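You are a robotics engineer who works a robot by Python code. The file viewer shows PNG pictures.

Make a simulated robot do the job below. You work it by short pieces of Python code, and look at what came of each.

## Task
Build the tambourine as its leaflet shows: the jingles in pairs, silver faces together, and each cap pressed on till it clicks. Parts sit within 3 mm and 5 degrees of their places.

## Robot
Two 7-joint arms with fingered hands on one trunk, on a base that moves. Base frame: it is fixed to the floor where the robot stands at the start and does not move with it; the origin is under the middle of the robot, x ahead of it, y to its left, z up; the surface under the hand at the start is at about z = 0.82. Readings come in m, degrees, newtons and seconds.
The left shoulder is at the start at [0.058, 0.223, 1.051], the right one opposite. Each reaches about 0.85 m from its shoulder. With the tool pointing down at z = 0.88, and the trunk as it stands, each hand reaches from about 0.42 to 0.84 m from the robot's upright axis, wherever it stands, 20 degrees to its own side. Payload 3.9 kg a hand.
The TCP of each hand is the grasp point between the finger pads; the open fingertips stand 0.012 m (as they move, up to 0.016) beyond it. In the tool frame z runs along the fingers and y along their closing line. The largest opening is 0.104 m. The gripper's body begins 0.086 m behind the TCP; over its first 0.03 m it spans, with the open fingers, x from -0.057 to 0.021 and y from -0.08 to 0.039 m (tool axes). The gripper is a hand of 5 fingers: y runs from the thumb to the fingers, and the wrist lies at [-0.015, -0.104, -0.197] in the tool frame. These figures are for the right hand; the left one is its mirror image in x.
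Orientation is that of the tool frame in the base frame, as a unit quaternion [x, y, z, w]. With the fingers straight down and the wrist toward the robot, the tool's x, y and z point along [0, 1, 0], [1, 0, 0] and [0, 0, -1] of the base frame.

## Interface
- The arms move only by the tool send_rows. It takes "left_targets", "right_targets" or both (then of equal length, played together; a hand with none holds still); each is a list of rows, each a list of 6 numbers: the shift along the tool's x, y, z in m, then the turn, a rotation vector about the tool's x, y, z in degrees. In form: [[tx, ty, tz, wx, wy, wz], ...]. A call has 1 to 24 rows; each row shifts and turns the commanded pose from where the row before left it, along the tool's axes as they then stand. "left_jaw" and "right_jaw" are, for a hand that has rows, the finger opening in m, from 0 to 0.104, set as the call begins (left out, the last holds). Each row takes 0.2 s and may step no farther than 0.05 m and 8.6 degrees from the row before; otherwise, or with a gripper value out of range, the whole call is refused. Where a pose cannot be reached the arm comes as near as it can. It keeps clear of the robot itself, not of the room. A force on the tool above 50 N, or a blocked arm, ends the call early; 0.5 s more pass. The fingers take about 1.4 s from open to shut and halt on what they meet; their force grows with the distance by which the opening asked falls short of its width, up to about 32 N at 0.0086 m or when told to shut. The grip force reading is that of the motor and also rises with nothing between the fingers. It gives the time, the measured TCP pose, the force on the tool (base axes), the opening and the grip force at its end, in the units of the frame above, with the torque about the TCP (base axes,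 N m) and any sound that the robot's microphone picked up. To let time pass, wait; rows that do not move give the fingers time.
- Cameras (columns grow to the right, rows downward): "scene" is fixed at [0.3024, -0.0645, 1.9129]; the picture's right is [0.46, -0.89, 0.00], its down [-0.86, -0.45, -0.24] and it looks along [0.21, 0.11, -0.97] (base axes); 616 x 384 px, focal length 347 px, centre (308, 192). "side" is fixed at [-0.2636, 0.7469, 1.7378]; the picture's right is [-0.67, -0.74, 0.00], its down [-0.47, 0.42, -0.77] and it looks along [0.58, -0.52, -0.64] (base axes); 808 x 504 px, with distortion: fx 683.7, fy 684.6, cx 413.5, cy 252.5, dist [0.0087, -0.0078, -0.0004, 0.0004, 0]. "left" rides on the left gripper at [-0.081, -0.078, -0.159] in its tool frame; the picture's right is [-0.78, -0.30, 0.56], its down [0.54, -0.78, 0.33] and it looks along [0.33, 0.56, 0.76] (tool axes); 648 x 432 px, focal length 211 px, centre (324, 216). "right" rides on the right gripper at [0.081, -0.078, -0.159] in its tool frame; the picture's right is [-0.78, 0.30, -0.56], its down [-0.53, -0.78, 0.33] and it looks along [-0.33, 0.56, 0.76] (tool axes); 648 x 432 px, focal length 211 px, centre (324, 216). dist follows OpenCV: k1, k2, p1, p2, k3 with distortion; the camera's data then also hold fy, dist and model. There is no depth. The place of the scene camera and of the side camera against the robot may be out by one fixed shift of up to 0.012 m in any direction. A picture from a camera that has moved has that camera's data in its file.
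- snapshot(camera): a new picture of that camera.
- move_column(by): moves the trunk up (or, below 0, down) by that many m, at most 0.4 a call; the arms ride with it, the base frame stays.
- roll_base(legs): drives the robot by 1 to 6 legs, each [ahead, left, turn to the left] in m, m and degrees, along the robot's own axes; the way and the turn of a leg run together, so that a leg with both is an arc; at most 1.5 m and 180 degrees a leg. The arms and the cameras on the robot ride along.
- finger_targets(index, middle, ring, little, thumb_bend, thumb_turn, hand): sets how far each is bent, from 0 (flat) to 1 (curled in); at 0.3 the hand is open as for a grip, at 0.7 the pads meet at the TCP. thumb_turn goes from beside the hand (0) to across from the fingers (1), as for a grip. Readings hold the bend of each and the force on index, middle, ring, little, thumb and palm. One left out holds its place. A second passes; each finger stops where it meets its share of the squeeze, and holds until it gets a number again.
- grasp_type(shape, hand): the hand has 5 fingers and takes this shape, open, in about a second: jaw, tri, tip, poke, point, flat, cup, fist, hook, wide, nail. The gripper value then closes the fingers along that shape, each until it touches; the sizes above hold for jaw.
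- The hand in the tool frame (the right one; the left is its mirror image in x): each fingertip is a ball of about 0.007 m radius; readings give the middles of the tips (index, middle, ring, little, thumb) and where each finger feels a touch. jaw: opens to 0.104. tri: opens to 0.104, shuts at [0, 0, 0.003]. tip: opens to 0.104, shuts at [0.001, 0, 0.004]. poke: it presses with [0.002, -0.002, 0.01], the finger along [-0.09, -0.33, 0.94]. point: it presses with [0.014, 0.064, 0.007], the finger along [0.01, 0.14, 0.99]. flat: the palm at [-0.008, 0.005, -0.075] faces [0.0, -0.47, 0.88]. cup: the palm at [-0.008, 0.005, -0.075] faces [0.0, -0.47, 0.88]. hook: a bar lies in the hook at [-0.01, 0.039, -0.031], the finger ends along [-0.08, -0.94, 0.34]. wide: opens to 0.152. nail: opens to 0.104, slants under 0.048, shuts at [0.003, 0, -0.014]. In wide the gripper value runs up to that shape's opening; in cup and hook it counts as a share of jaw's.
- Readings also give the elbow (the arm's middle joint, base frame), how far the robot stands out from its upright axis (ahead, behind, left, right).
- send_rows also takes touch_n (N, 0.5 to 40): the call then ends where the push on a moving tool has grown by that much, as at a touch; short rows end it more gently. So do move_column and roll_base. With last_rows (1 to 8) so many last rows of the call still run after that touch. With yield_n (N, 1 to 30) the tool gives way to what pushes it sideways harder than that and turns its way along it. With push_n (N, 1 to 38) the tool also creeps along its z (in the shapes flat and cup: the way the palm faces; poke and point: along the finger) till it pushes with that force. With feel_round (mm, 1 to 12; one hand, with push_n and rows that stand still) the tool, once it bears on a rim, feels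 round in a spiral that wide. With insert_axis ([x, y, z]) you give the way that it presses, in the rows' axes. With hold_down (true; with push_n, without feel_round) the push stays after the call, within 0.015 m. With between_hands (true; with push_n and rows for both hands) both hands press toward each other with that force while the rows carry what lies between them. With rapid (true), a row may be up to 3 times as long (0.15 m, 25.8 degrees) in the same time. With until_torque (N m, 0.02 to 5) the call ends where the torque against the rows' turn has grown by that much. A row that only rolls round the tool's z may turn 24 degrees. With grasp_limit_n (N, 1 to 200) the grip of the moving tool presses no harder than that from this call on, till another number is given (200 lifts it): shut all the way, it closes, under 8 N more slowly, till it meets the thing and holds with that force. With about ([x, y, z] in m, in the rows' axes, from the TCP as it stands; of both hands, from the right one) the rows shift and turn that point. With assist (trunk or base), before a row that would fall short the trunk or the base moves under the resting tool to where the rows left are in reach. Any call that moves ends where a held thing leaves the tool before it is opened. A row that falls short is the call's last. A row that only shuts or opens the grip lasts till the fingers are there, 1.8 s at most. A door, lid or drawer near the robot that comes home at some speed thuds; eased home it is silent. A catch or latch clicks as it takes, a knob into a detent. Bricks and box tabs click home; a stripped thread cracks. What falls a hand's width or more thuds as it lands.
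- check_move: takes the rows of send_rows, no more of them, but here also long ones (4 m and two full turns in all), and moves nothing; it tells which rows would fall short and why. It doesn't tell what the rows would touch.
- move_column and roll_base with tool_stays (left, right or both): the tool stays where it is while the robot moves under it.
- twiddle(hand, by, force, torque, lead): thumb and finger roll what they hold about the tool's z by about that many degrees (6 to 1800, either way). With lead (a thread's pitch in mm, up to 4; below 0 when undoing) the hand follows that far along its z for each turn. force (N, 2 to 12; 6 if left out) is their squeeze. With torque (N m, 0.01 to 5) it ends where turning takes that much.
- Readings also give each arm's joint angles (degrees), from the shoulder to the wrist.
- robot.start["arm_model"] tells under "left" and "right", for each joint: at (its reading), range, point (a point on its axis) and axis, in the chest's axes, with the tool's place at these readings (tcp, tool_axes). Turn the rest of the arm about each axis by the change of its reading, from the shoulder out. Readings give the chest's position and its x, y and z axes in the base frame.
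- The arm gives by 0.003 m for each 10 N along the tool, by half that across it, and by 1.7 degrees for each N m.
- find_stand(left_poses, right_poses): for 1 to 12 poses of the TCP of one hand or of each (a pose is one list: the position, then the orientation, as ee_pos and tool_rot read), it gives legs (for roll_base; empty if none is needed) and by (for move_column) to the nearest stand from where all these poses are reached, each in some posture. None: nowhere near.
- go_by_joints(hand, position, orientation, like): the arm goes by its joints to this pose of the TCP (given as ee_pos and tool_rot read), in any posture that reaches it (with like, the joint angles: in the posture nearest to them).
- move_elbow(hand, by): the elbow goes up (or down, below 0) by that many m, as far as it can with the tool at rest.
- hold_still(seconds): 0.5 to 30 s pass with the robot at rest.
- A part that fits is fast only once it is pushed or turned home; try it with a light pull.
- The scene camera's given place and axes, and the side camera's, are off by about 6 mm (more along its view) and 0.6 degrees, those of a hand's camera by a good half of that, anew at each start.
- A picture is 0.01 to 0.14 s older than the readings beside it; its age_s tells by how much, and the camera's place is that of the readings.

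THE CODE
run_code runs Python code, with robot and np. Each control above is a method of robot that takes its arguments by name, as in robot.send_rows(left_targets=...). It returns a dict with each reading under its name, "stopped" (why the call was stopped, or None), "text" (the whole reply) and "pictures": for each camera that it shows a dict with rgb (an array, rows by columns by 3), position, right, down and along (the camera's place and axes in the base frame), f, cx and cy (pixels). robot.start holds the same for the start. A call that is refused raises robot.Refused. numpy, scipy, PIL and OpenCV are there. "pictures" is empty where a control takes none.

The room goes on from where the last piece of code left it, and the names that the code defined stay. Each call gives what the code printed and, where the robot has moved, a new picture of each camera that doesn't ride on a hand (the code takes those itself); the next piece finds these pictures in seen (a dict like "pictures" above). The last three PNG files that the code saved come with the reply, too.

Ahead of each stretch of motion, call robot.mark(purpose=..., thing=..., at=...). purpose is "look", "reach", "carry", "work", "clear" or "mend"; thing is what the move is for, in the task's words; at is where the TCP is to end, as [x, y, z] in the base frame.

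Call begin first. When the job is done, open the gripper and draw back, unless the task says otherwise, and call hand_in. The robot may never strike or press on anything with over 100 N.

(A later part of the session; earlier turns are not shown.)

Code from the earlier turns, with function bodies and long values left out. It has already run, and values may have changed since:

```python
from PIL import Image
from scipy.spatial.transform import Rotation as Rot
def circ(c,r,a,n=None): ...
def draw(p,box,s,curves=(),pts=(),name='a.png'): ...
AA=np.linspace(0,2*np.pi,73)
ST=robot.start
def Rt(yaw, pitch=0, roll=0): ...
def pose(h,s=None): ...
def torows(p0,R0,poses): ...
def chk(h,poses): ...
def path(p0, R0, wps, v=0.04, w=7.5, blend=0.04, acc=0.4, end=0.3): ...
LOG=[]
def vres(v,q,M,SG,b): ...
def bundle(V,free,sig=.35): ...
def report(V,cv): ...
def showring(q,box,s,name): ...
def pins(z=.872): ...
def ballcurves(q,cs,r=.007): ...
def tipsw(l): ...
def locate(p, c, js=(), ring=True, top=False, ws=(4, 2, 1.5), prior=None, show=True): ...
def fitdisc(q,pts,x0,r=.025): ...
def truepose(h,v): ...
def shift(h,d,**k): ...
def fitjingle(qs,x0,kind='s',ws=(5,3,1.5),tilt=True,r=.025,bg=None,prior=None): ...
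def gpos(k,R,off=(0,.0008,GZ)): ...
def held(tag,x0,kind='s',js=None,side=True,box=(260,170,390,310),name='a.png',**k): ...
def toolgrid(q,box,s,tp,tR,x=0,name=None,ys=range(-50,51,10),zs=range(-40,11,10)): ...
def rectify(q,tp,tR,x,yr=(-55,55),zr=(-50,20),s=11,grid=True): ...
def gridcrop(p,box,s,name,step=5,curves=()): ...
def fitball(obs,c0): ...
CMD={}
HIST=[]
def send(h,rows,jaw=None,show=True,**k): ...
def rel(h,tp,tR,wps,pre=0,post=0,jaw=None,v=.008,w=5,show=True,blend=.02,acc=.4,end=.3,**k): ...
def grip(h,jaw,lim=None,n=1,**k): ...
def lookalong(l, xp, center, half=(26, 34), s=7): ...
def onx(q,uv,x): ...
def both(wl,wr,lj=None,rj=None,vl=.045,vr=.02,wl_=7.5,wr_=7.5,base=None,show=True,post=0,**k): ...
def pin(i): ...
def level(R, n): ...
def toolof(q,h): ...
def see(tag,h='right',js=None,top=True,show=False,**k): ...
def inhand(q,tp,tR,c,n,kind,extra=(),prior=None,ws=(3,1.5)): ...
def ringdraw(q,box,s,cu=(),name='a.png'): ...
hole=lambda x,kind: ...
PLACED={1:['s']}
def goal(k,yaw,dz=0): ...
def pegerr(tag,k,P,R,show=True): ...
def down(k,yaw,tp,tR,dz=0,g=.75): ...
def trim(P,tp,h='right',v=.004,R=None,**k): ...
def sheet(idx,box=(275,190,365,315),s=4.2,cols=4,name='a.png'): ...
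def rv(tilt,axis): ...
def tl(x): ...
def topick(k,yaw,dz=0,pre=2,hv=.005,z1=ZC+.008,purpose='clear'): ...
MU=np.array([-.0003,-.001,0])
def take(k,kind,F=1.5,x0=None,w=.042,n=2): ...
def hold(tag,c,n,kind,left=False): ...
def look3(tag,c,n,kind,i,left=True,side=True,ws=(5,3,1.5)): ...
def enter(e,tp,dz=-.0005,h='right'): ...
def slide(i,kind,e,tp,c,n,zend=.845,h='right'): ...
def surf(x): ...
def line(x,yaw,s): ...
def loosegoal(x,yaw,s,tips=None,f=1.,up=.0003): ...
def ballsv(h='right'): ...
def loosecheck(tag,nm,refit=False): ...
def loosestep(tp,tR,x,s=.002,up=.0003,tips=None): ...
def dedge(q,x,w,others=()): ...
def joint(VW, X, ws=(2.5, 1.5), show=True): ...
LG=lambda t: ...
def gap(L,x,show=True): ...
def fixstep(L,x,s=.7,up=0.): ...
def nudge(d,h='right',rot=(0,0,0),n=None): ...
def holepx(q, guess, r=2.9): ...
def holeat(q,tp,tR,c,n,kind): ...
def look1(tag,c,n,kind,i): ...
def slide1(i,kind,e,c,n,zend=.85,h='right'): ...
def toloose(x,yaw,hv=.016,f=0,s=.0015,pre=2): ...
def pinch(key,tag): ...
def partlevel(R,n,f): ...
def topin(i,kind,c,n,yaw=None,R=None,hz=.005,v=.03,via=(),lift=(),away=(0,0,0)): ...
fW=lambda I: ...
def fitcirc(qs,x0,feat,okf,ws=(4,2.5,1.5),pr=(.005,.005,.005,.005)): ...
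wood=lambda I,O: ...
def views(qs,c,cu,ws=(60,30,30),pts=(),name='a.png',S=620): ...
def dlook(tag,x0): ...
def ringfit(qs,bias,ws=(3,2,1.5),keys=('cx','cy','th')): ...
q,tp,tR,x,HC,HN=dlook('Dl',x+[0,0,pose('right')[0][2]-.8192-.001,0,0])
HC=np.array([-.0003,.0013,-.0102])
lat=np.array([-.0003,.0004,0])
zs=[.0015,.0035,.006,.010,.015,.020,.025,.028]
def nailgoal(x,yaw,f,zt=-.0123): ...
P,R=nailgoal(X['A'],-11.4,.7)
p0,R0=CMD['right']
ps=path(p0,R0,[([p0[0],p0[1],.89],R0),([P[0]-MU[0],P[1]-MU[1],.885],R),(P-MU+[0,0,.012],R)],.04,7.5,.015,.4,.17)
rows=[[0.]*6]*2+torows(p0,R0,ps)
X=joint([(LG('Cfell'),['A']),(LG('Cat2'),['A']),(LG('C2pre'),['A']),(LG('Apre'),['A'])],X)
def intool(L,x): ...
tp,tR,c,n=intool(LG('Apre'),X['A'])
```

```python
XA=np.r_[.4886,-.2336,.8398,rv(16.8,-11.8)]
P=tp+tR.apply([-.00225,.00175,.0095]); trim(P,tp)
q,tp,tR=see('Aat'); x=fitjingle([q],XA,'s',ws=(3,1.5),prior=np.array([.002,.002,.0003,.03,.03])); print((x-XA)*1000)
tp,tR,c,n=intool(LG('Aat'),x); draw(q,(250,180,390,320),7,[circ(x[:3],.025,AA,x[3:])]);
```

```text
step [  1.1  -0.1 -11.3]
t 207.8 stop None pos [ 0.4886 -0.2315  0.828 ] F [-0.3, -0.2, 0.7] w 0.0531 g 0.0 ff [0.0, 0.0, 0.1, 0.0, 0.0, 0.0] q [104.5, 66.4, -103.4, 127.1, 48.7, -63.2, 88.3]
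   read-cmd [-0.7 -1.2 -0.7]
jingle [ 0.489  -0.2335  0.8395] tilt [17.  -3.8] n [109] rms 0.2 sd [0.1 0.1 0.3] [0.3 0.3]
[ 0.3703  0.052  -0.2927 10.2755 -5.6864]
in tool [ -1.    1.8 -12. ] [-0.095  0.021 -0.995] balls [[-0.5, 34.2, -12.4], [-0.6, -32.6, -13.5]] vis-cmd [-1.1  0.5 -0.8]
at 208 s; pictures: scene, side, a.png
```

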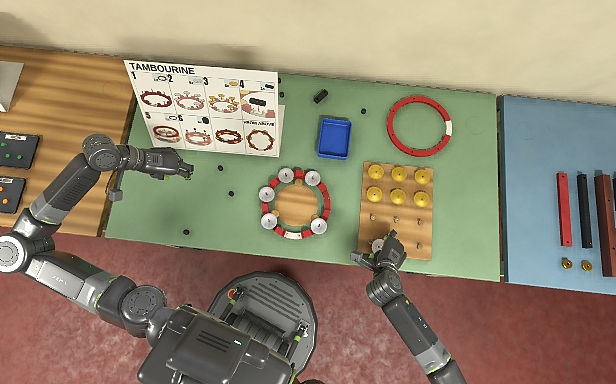

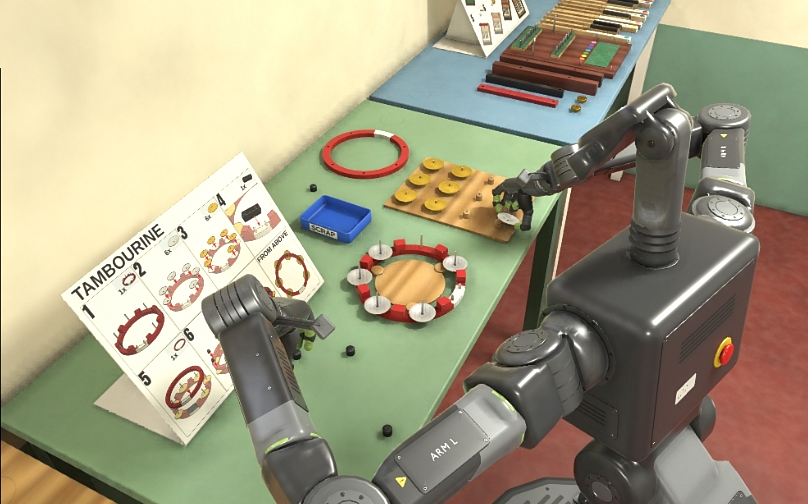

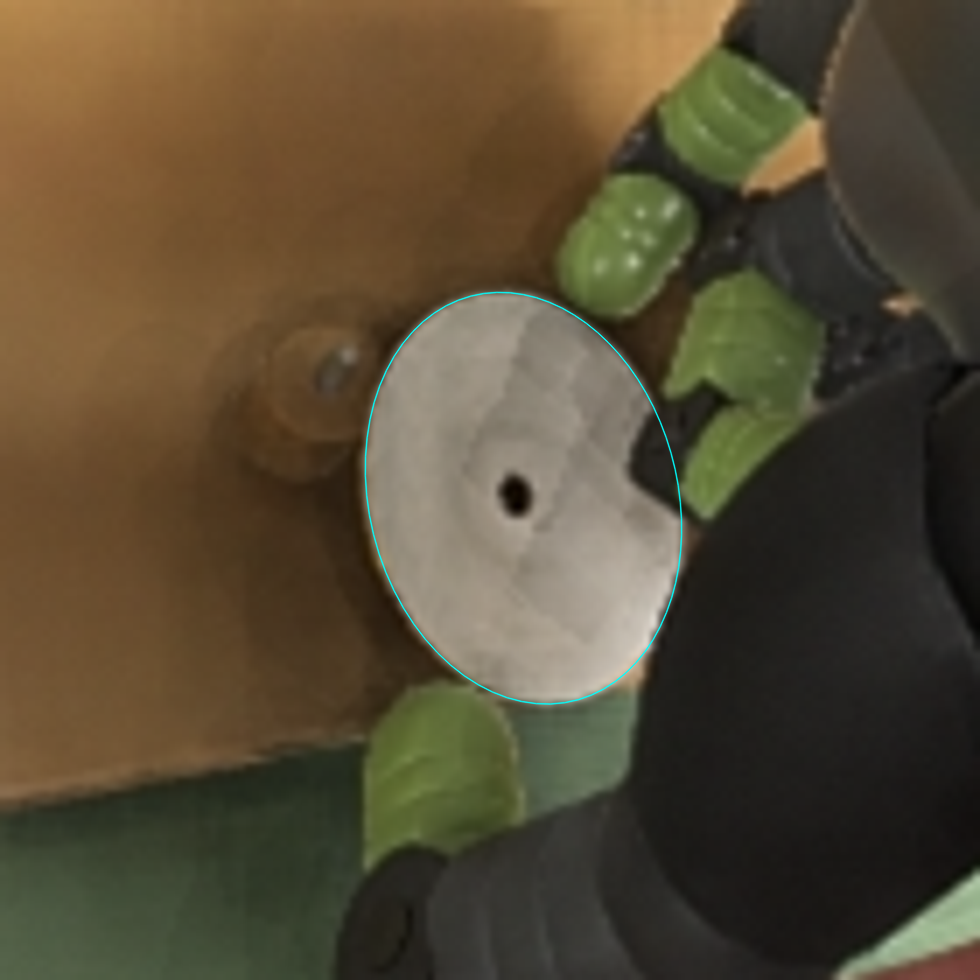

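```python
r=grip('right',.037,3,n=3)
q,tp,tR=see('Ag'); x=fitjingle([q],x,'s',ws=(4,2,1.5),prior=np.array([.003,.003,.0007,.2,.2])); print((x-XA)*1000,tl(x))
tp,tR,c,n=intool(LG('Ag'),x); draw(q,(250,180,390,320),7,[circ(x[:3],.025,AA,x[3:])]);
```

```text
t 208.9 stop None pos [ 0.4887 -0.2311  0.8302] F [0.0, 0.1, 2.1] w 0.0424 g 2.9 ff [2.8, 0.0, 0.0, 0.0, 4.9, 0.0] q [104.5, 66.4, -103.4, 127.1, 48.8, -63.2, 88.2]
   read-cmd [-0.6 -0.8  1.5]
   tips [0.0005, 0.0292, -0.0142] [-0.0094, -0.0038, -0.052] [0.0014, -0.0289, -0.015] [('right_touch', [[-0.0021, 0.0242, -0.0078], None, None, None, [0.0026, -0.0245, -0.009]])]
jingle [ 0.4887 -0.2336  0.8392] tilt [17.3 -3.8] n [93] rms 0.24 sd [0.2 0.2 0.4] [0.4 0.5]
[ 0.1283  0.0473 -0.6406 14.8755 -5.7172] tilt 17.7 axis -12.3
in tool [ -1.2   1.8 -11. ] [-0.099  0.023 -0.995] balls [[0.2, 30.6, -17.3], [1.1, -27.6, -18.1]] vis-cmd [-1.4  0.4 -0.2]
at 209 s; pictures: scene, side, a.png
```

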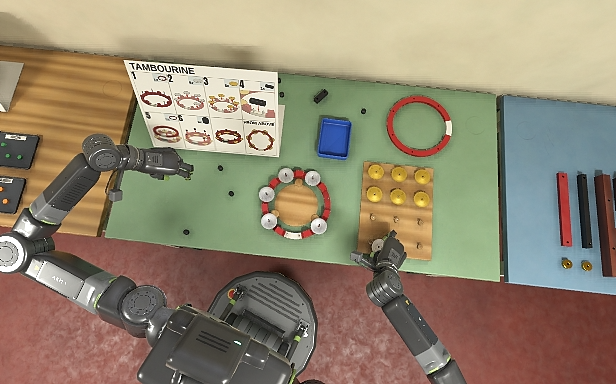

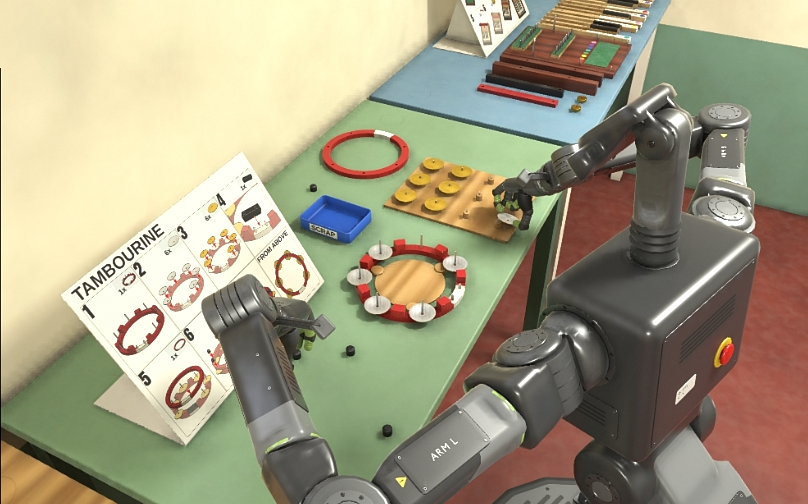

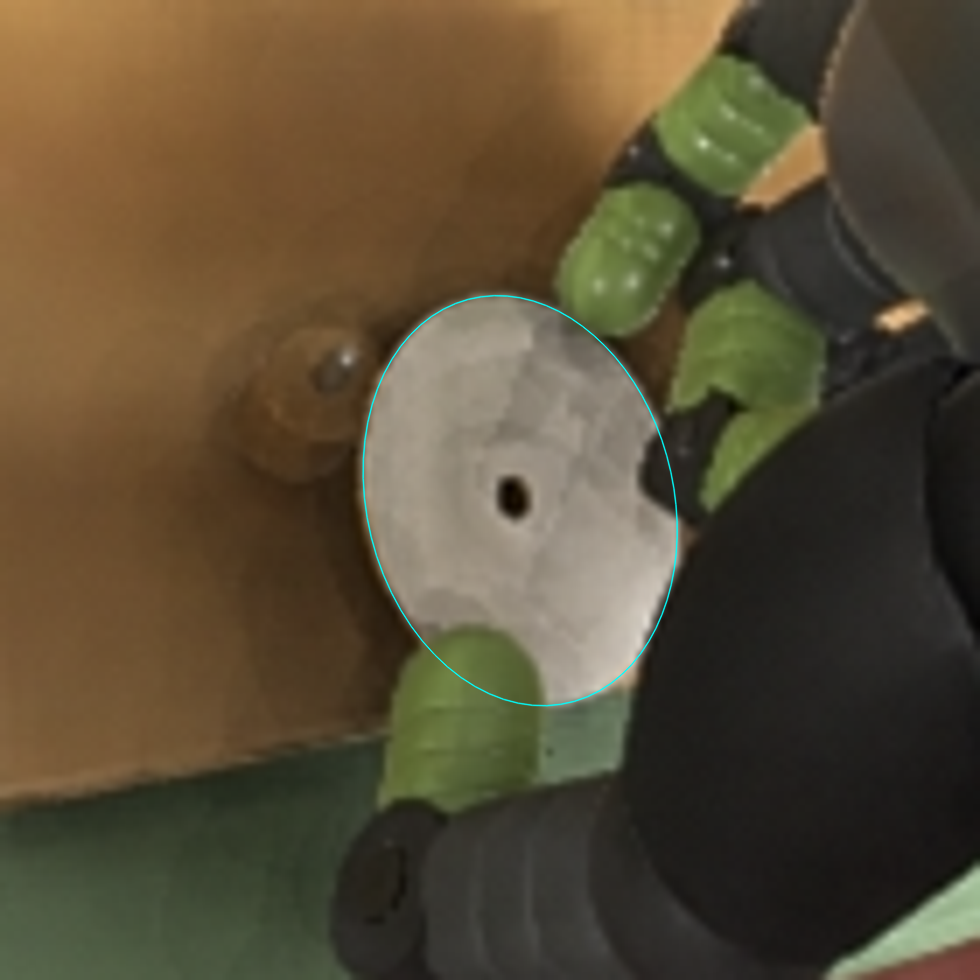

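```python
HC=np.array([-.0008,.0014,-.0108]); HN=np.array([-.097,.022,-.995]); R=partlevel(Rt(-25,1.5),HN,.5); p0,R0=CMD['right']
hov=pin(2)+[0,0,.0058]-R.apply(HC-HN*.004)-MU; print(chk('right',[(p0+[0,0,.05],R0),(hov,R),(hov-[0,0,.03],R)])[:60])
robot.mark(purpose='carry',thing='silver-up jingle onto pin 2',at=[float(hov[0]),float(hov[1]),.84])
ps=[(p0+np.array([-.03,-.15,1])*z*.001,R0) for z in (1.3,2.8,4.8,8,13)]; s=ps[-1][0]
ps+=path(s,R0,[(np.r_[s[:2]+[.002,.008],.881],R0),(np.r_[hov[:2],.881],R),(hov,R)],.03,6.5,.02,.25,.17); print(len(ps))
r=send('right',torows(p0,R0,ps))
q,tp,tR,x,e3,c3,n3=look3('p2a',HC,HN,'s',2)
Xh=holeat(q,tp,tR,HC,HN,'s'); print((Xh-pin(2))*1000,ST.get('right_touch'))
```

```text
every row is in reach
right fingertips at the last pose, as 
18
t 210.1 stop stopped in row 4 (right hand): the held thing left the tool; the commanded pose is now the measured one pos [ 0.4887 -0.2309  0.8311] F [0.3, 0.4, -0.7] w 0.0352 g 3.3 ff [0.1, 0.1, 0.0, 0.0, 0.1, 0.0] q [104.7, 66.3, -103.1, 127.2, 49.3, -63.5, 88.0]
   read-cmd [0. 0. 0.]
jingle [ 0.494  -0.2351  0.8389] tilt [17.   4.8] n [84, 1, 87] rms 0.31 sd [0.2 0.1 0.3] [0.3 0.4]
hole-pin [ -52.9 -207.8  -36.9] in tool [-2.8  6.9 -8.4] [-0.065  0.165 -0.984] tilt 17.6 axis 15.8 vis-cmd [-0.3  1.6  0. ]
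hole px [324.7955 248.4132] guess [322.5 251.4] in tool [-1.6  5.1 -6.6]
[ -54.0141 -207.1343  -34.6112] None
at 211 s; pictures: scene, side, a.png, b.png
```

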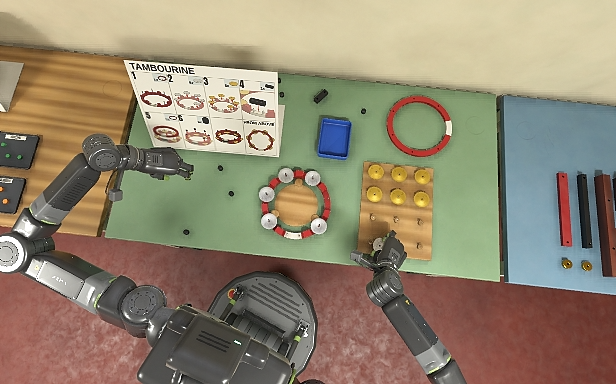

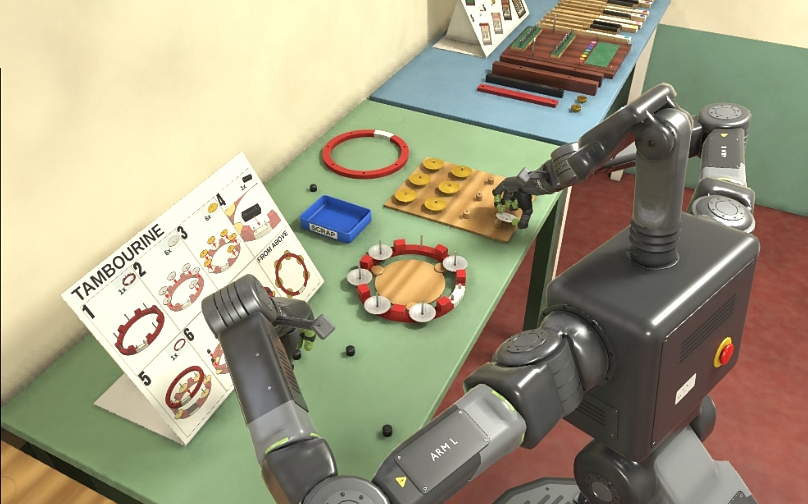

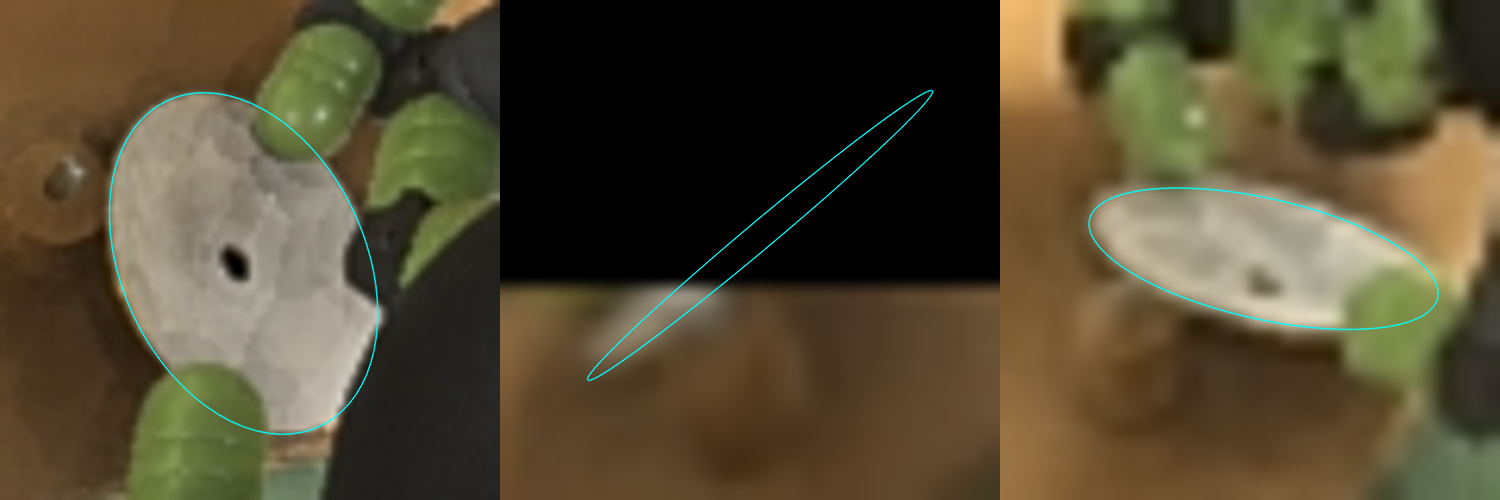

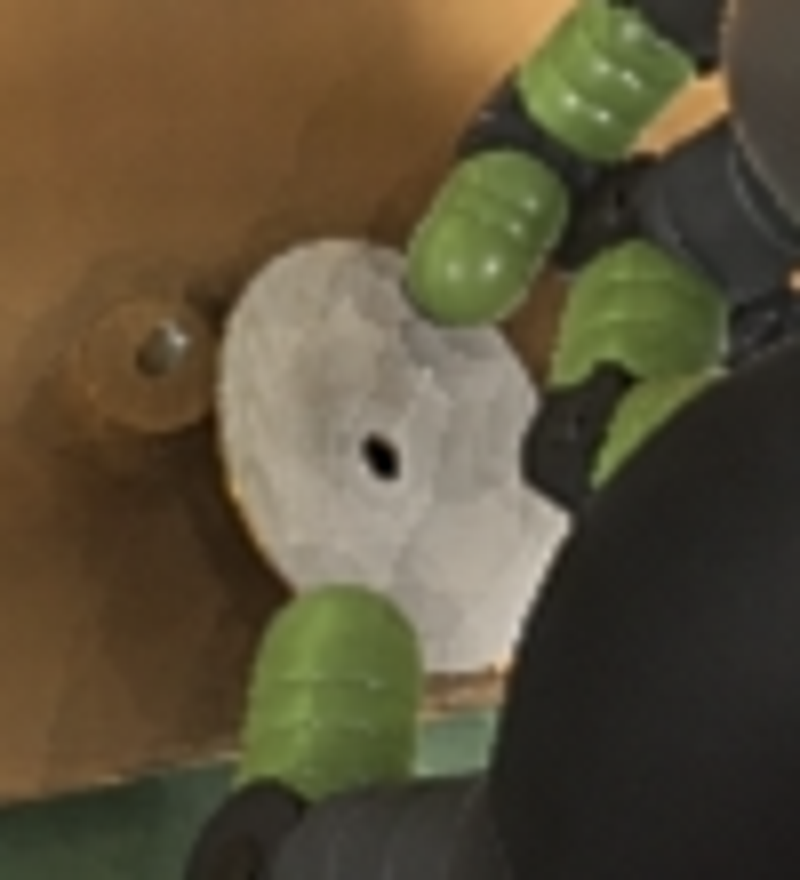

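```python
import inspect
x0=np.r_[0.494,-0.2351,0.8389,rv(17.6,16)]
q,tp,tR,x,c,n=dlook('n0',x0)
print(tp,tR.as_euler('zyx',degrees=True)); print(CMD['right'][0], ST['right_fingertips'], ST['right_gripper_width'])
Image.fromarray(q['rgb']).resize((1296,864),Image.BICUBIC).save('b.png')
Image.fromarray(robot.snapshot(camera='side')['pictures']['side']['rgb']).resize((1616,1008),Image.BICUBIC).save('c.png')
```

```text
jingle [ 0.4942 -0.2349  0.8374] tilt [19.3  4.5] n [94] rms 0.61 sd [0.3 0.2 0.6] [0.4 0.6]
jingle [ 0.4941 -0.235   0.839 ] tilt [17.5  2. ] n [81, 0, 87] rms 0.29 sd [0.2 0.1 0.3] [0.3 0.4]
[ 0.4941 -0.235   0.839 ] tilt 17.6 axis 6.6 R 0.2923280621266161 in tool [-2.7  7.  -8.5] [-0.083  0.12  -0.989] balls [[2.4, 26.2, -17.6], [0.3, -22.8, -19.0]] z 0.8494278457801212 0.8490854386304897
[ 0.4883 -0.2293  0.831 ] [ -78.8149    3.8568 -168.5018]
[ 0.4887 -0.2309  0.8311] [[0.0027, 0.0249, -0.0145], [-0.0094, -0.0044, -0.0522], [-0.0249, -0.0064, -0.0615], [-0.0357, -0.0063, -0.0653], [0.0006, -0.0241, -0.0159]] 0.0352
at 211 s; pictures: a.png, b.png, c.png
```

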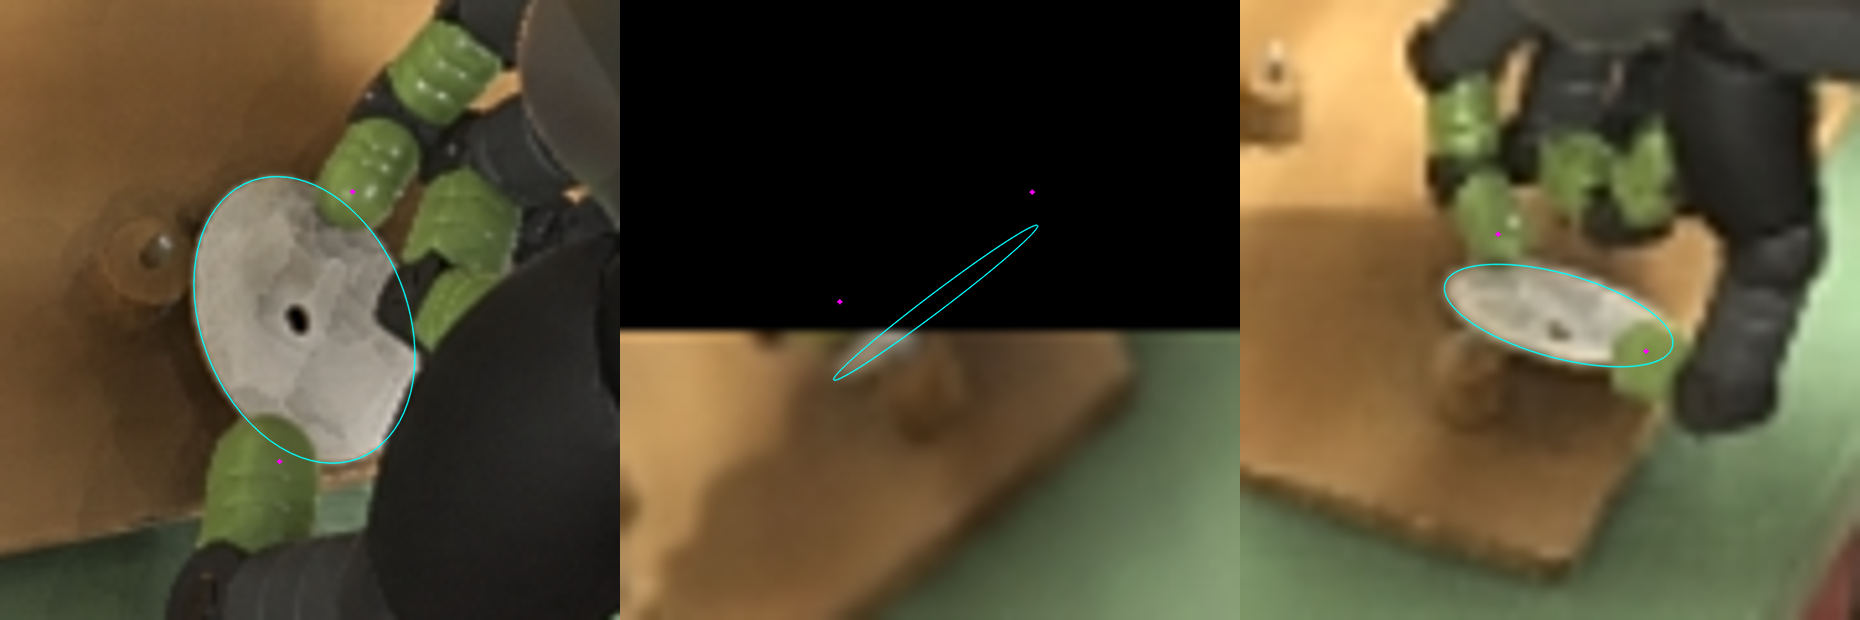

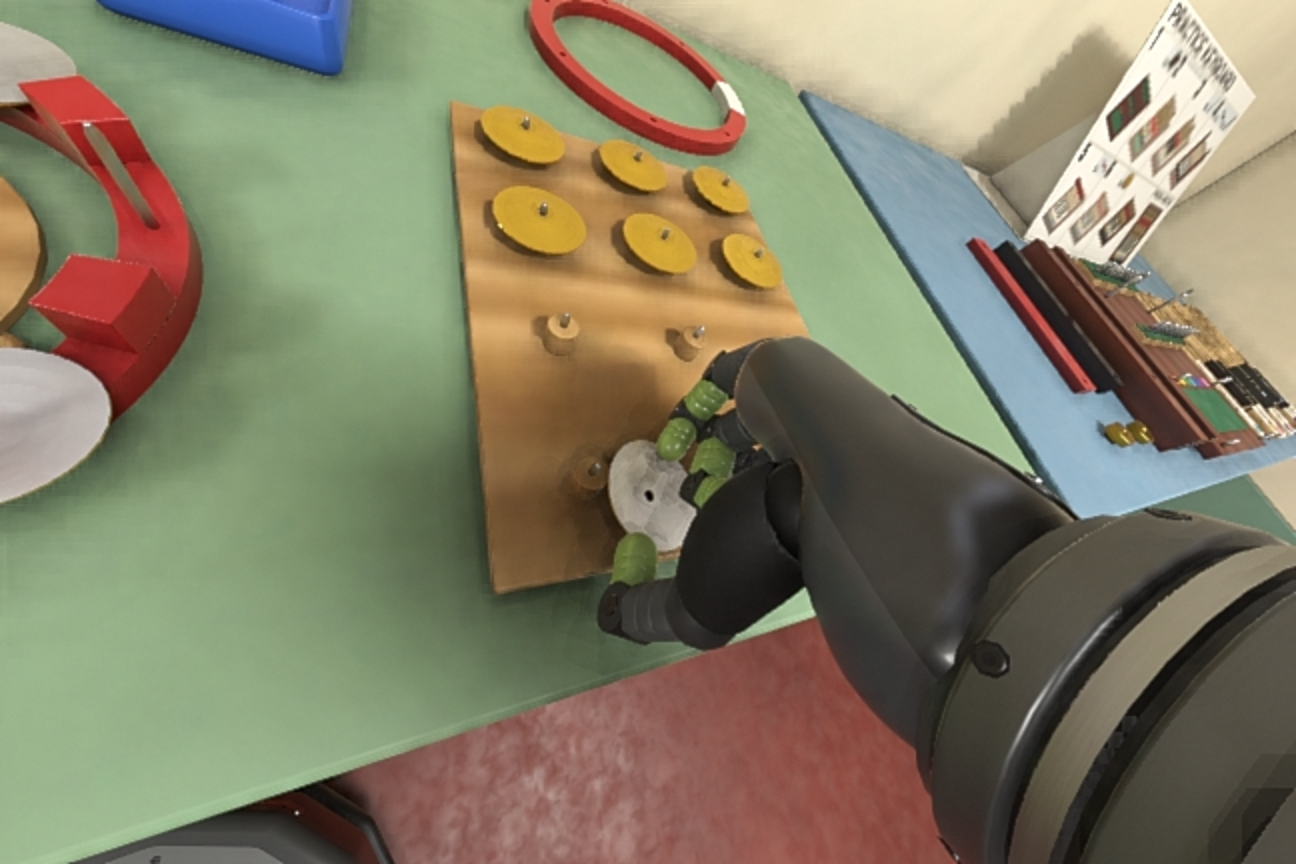

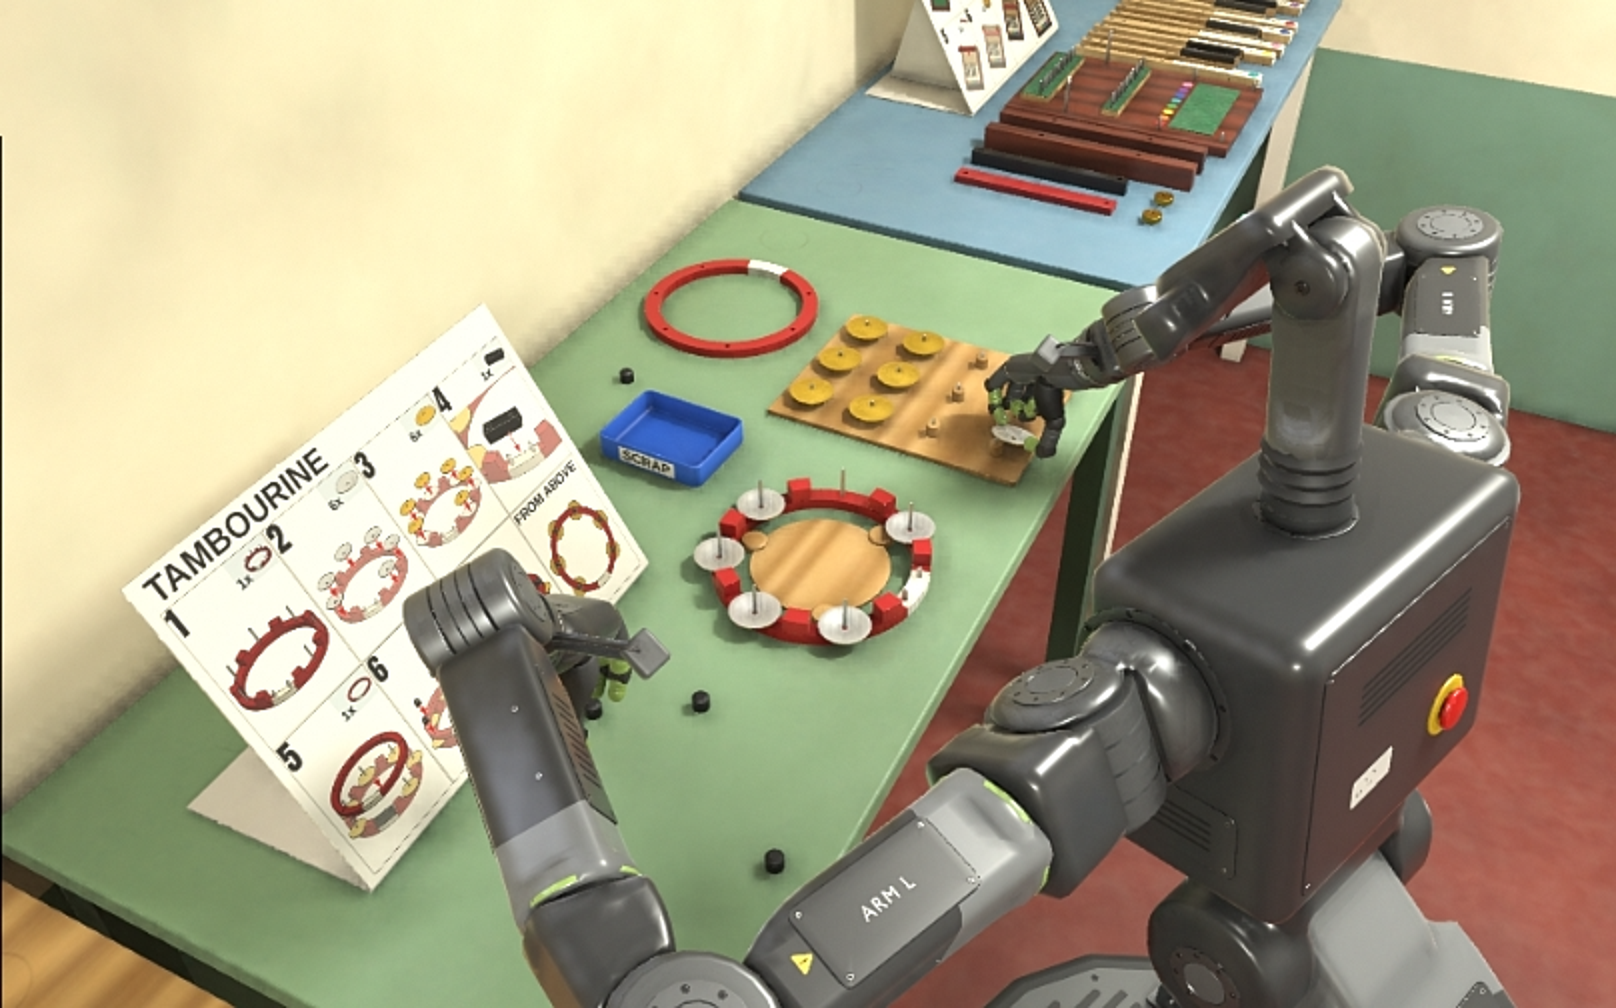

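```python
for l in LOG[-40:]:
    if l['c']=='right': print(l['tag'],l['t'],np.round(l['tips'][0]*1000,1),np.round(l['tips'][4]*1000,1),np.round(l['pose'][0],4))
for hh in HIST[-12:]:
    print(len(hh['rows']),np.round(hh['read'][0],4),np.round(np.array(hh['rows'])[:6,:3]*1000,1).tolist())
XA=x.copy()
for f in (1,.8):
    P,R=nailgoal(XA,6.6,f,-.0128); print(P,R.as_euler('zyx',degrees=True))
    print(chk('right',path(*pose('right'),[(P+[0,0,.006],R),(P,R)],.01,6)))
```

```text
Bl 159.9 [-0.6 30.1  4.5] [  0.4 -31.2   2.6] [ 0.5413 -0.2806  0.8751]
p3a 163.4 [-0.6 30.1  4.5] [  0.4 -31.2   2.6] [0.5877 0.052  0.8785]
p3b 164.5 [-0.6 30.1  4.5] [  0.4 -31.2   2.6] [0.5875 0.0486 0.8738]
p3c 166.1 [-0.6 30.1  4.5] [  0.4 -31.2   2.6] [0.5878 0.0509 0.8499]
C2pre 170.3 [-0.4 35.8  4.3] [  0.5 -36.    3.1] [ 0.5643 -0.2426  0.8542]
C2pre2 171.6 [-0.4 35.8  4.3] [  0.5 -36.    3.1] [ 0.5635 -0.242   0.842 ]
C2at 172.3 [-0.4 35.8  4.3] [  0.5 -36.    3.1] [ 0.5641 -0.2423  0.8395]
C2g 173.4 [-0.2 28.9  4.1] [  0.  -31.7   3.8] [ 0.5641 -0.2422  0.8397]
p6a 177.7 [-0.2 27.6  4. ] [  0.2 -30.5   2.4] [0.4044 0.0968 0.8934]
Dpre 181.2 [ -0.7  32.7 -10.1] [  1.1 -32.5 -11.8] [0.422  0.0829 0.8459]
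Dtouch 183.9 [ -0.7  32.7 -10.1] [ -0.1 -33.9 -12. ] [0.4239 0.0829 0.8286]
Dpush 186.3 [ -0.7  32.7 -10.1] [ -0.1 -33.9 -12. ] [0.4492 0.0716 0.8247]
Dat 187.6 [ -0.7  32.7 -10.1] [  1.  -32.3 -12.7] [0.4447 0.0705 0.8248]
Dat2 189.3 [ -0.7  32.7 -10.1] [  0.  -33.8 -12.1] [0.4619 0.0616 0.822 ]
Dg 190.8 [  2.2  26.4 -14. ] [  1.8 -25.8 -14.9] [0.4618 0.0617 0.822 ]
Dat3 193.2 [  0.2  32.1 -11.4] [  1.3 -32.7 -12.3] [0.4665 0.0594 0.8189]
Dg2 194.4 [  1.6  28.9 -13.5] [  1.  -28.9 -15.2] [0.468  0.0593 0.8192]
Dl 196.9 [  0.6  28.8 -13.8] [  1.  -28.9 -15.2] [0.4687 0.0593 0.8376]
p6a2 199.3 [  0.6  28.8 -13.8] [  1.  -28.9 -15.2] [0.4018 0.107  0.8715]
p6b 200.5 [  0.6  28.8 -13.8] [  1.  -28.9 -15.2] [0.4029 0.1038 0.8671]
p6c 202.5 [  0.6  28.8 -13.8] [  0.9 -29.3 -14.2] [0.4012 0.1057 0.8397]
Apre 206.8 [-0.2 32.8 -9.3] [ -0.3 -33.9 -10.4] [ 0.4874 -0.231   0.838 ]
Aat 207.8 [-0.2 32.8 -9.3] [ -0.3 -33.9 -10.4] [ 0.4886 -0.2315  0.828 ]
Ag 208.9 [  0.5  29.2 -14.2] [  1.4 -28.9 -15. ] [ 0.4887 -0.2311  0.8302]
p2a 210.1 [  2.7  24.9 -14.5] [  0.6 -24.1 -15.9] [ 0.4887 -0.2309  0.8311]
n0 210.1 [  2.7  24.9 -14.5] [  0.6 -24.1 -15.9] [ 0.4887 -0.2309  0.8311]
7 [0.4619 0.0616 0.822 ] [[-0.2, 2.0, -1.8], [-0.3, 3.0, -0.1], [-0.3, 4.0, 0.3], [-0.0, 4.0, 0.5], [-0.0, 4.0, 0.5], [-0.0, 2.5, 0.5]]
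3 [0.4618 0.0617 0.822 ] [[0.0, 0.0, 0.0], [0.0, 0.0, 0.0], [0.0, 0.0, 0.0]]
9 [0.4665 0.0594 0.8189] [[-0.4, 1.5, -1.5], [-0.4, 2.5, -0.3], [-0.2, 1.2, 0.8], [-0.0, -0.0, 1.3], [0.0, 0.0, 1.0], [-0.0, -0.0, 0.8]]
6 [0.468  0.0593 0.8192] [[0.0, 0.2, 1.1], [0.0, 0.2, 1.1], [0.0, 0.0, 0.0], [0.0, 0.0, 0.0], [0.0, 0.0, 0.0], [0.0, 0.0, 0.0]]
11 [0.4687 0.0593 0.8376] [[-0.0, 0.0, -1.2], [-0.0, 0.0, -1.2], [-0.0, 0.0, -1.2], [-0.0, 0.0, -1.2], [-0.0, 0.0, -1.2], [-0.0, 0.0, -1.5]]
10 [0.4018 0.107  0.8715] [[0.2, -0.8, -5.1], [0.5, -1.6, -10.3], [0.7, -2.4, -15.4], [2.9, -10.8, -11.6], [4.6, -16.8, -0.6], [4.5, -16.8, -0.5]]
4 [0.4029 0.1038 0.8671] [[-0.7, -0.1, 1.1], [-0.4, -0.1, 1.6], [0.1, -0.0, 1.5], [0.0, -0.0, 1.0]]
8 [0.4012 0.1057 0.8397] [[0.3, -0.5, 1.5], [0.1, -0.0, 2.0], [0.1, -0.1, 2.5], [0.2, -0.1, 4.0], [0.2, -0.1, 5.0], [0.2, -0.1, 5.0]]
17 [ 0.4874 -0.231   0.838 ] [[0.0, 0.0, 0.0], [0.0, 0.0, 0.0], [-0.7, 0.3, -14.7], [-2.2, 1.2, -29.2], [-27.7, 19.1, -6.1], [-30.5, 20.4, 1.7]]
4 [ 0.4886 -0.2315  0.828 ] [[-0.4, 0.2, 2.3], [-0.7, 0.3, 3.8], [-0.7, 0.3, 3.4], [-0.3, 0.1, 1.7]]
3 [ 0.4887 -0.2311  0.8302] [[0.0, 0.0, 0.0], [0.0, 0.0, 0.0], [0.0, 0.0, 0.0]]
18 [ 0.4887 -0.2309  0.8311] [[0.1, 0.0, -1.3], [0.1, 0.0, -1.5], [0.1, 0.0, -2.0], [0.2, 0.1, -3.2], [0.3, 0.1, -5.0], [2.8, 0.2, -6.3]]
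[ 0.4926 -0.2316  0.8267] [ -96.2931   -0.7903 -162.37  ]
every row is in reach
right fingertips at the last pose, as now bent (base frame): [[0.519, -0.231, 0.84], [0.491, -0.254, 0.869], [0.49, -0.273, 0.872], [0.49, -0.286, 0.874], [0.467, -0.238, 0.841]]
[ 0.4927 -0.2323  0.8265] [ -96.4033   -0.4009 -165.8692]
every row is in reach
right fingertips at the last pose, as now bent (base frame): [[0.519, -0.231, 0.84], [0.491, -0.253, 0.87], [0.489, -0.271, 0.875], [0.49, -0.284, 0.878], [0.467, -0.238, 0.841]]
at 211 s; pictures: scene, side
```

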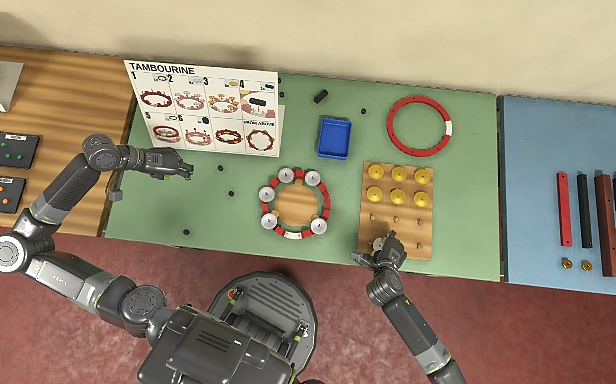

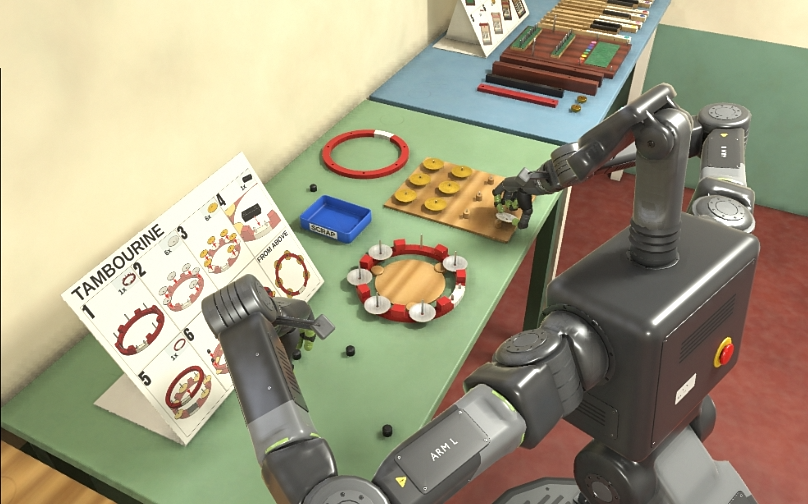

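```python
P,R=nailgoal(XA,6.6,1.,-.0128); p0,R0=CMD['right']
robot.mark(purpose='mend',thing='silver-up jingle that slid off its peg',at=[float(v) for v in P])
ps=path(p0,R0,[(p0+[0.001,0,.006],R0),(P-MU+[0,0,.0105],R)],.005,6,.003,.6,.45)
print(len(ps)); r=send('right',torows(p0,R0,ps),.054)
q,tp,tR,x,c,n=dlook('A2pre',XA)
```

```text
6
t 212.2 stop None pos [ 0.4928 -0.23    0.8383] F [0.1, -0.4, -0.4] w 0.0539 g 0.0 ff [0.0, 0.1, 0.1, 0.0, 0.0, 0.1] q [104.7, 71.3, -102.4, 119.9, 68.1, -45.2, 57.3]
   read-cmd [-0.1  0.6  1.1]
jingle [ 0.4943 -0.235   0.8386] tilt [16.6  2. ] n [116] rms 0.36 sd [0.2 0.1 0.5] [0.5 0.5]
jingle [ 0.4938 -0.2349  0.8395] tilt [17.2  2.3] n [108, 0, 107] rms 0.19 sd [0.1 0.1 0.2] [0.3 0.3]
[ 0.4938 -0.2349  0.8395] tilt 17.4 axis 7.5 R 0.29225612732518136 in tool [-4.8  0.4 -3.9] [ 0.     0.023 -1.   ] balls [[-0.2, 35.4, -13.4], [-0.9, -32.8, -13.9]] z 0.8505096299501479 0.8495978110432593
at 212 s; pictures: scene, side, a.png
```

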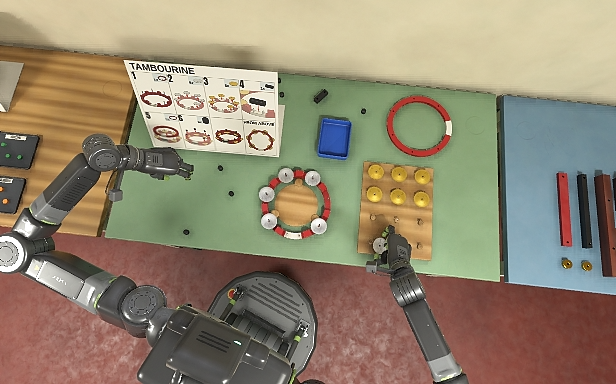

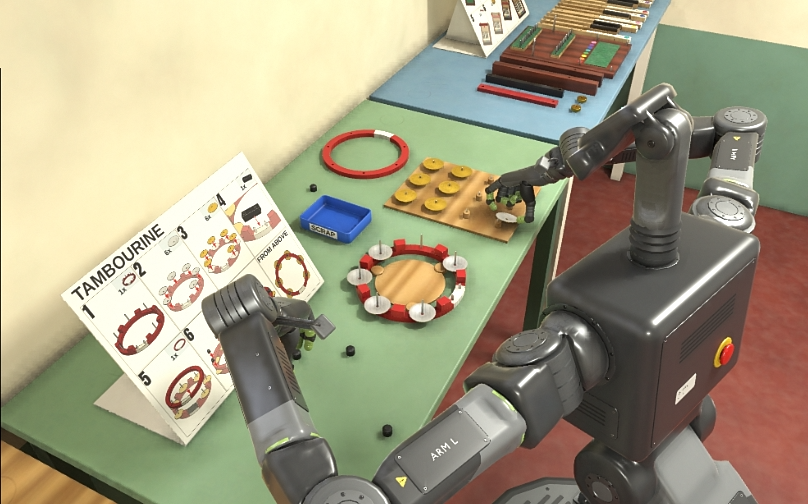

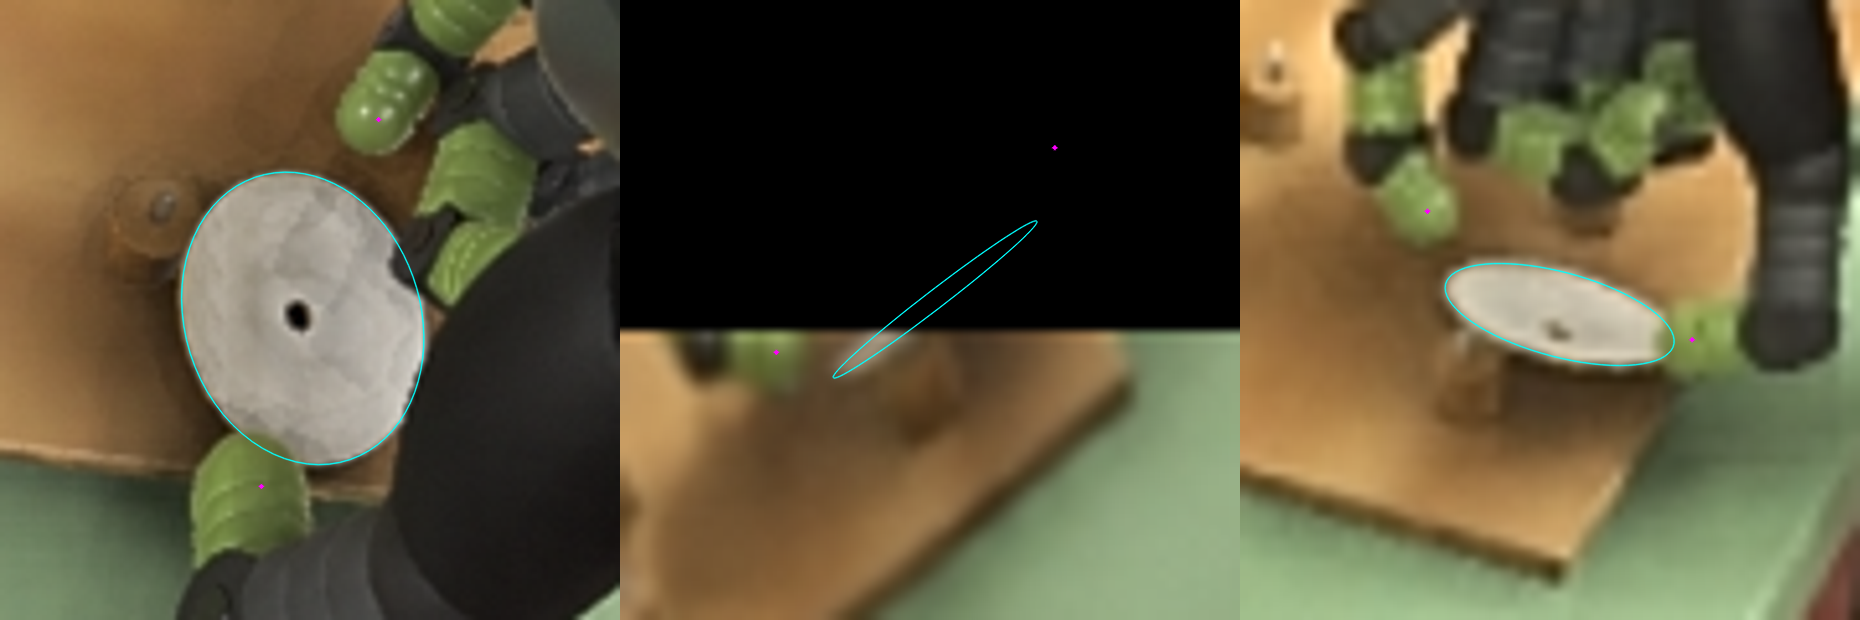

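```python
for hh in HIST[-13:]:
    print(len(hh['rows']),np.round(hh['cmd'][0],4),np.round((hh['read'][0]-hh['cmd'][0])*1000,1),np.round((hh['cmd'][1].inv()*hh['read'][1]).as_rotvec(degrees=True),2),hh['stop'])
for t in ('Dat3','Dg2','Dl','Apre','Aat','Ag','p2a'):
    L=LG(t); a,b=toolof(L['q'],'right'); print(t,np.round(a,4),np.round((a-L['pose'][0])*1000,1))
ims=[draw(LG(t)['q'],(280,200,370,300),6,name=None) for t in ('Dl','Aat','Ag')]
Image.fromarray(np.hstack(ims)).save('a.png')
```

```text
7 [0.4637 0.0629 0.8213] [-1.8 -1.3  0.7] [-0.18 -0.2  -0.  ] None
3 [0.4637 0.0629 0.8213] [-1.9 -1.2  0.7] [-0.15 -0.04 -0.  ] None
9 [0.4665 0.0594 0.8189] [0. 0. 0.] [0. 0. 0.] stopped in row 9 (right hand): the force on the tool changed by as much as was asked; the commanded pose now lies on the row's line, as far along as the tool got
6 [0.4669 0.0592 0.8167] [1.1 0.1 2.5] [-0.16  0.03  0.16] None
11 [0.4669 0.0592 0.8367] [1.8 0.1 0.9] [-0.16  0.03  0.09] None
10 [0.4012 0.1052 0.8708] [0.6 1.8 0.7] [0.17 0.16 0.4 ] None
4 [0.4007 0.1041 0.8657] [ 2.2 -0.3  1.4] [0.16 0.16 0.24] None
8 [0.4004 0.1045 0.8377] [0.8 1.2 2. ] [0.16 0.16 0.24] None
17 [ 0.4882 -0.2302  0.84  ] [-0.8 -0.8 -2. ] [-0.35  0.34 -0.04] None
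4 [ 0.4893 -0.2303  0.8287] [-0.7 -1.2 -0.7] [-0.36  0.34  0.12] None
3 [ 0.4893 -0.2303  0.8287] [-0.6 -0.8  1.5] [-0.36  0.34  0.12] None
18 [ 0.4887 -0.2309  0.8311] [0. 0. 0.] [0. 0. 0.] stopped in row 4 (right hand): the held thing left the tool; the commanded pose is now the measured one
6 [ 0.4929 -0.2306  0.8372] [-0.1  0.6  1.1] [ 0.26 -0.14  0.14] None
Dat3 [0.4666 0.0601 0.8204] [0.1 0.7 1.5]
Dg2 [0.468  0.0603 0.8203] [0.  1.  1.1]
Dl [0.4678 0.0595 0.8367] [-0.9  0.2 -0.9]
Apre [ 0.4865 -0.2303  0.8374] [-0.9  0.7 -0.6]
Aat [ 0.4882 -0.2299  0.8279] [-0.4  1.6 -0.1]
Ag [ 0.4879 -0.2299  0.8286] [-0.8  1.2 -1.6]
p2a [ 0.4884 -0.2293  0.8311] [-0.3  1.6  0. ]
at 212 s; pictures: a.png
```

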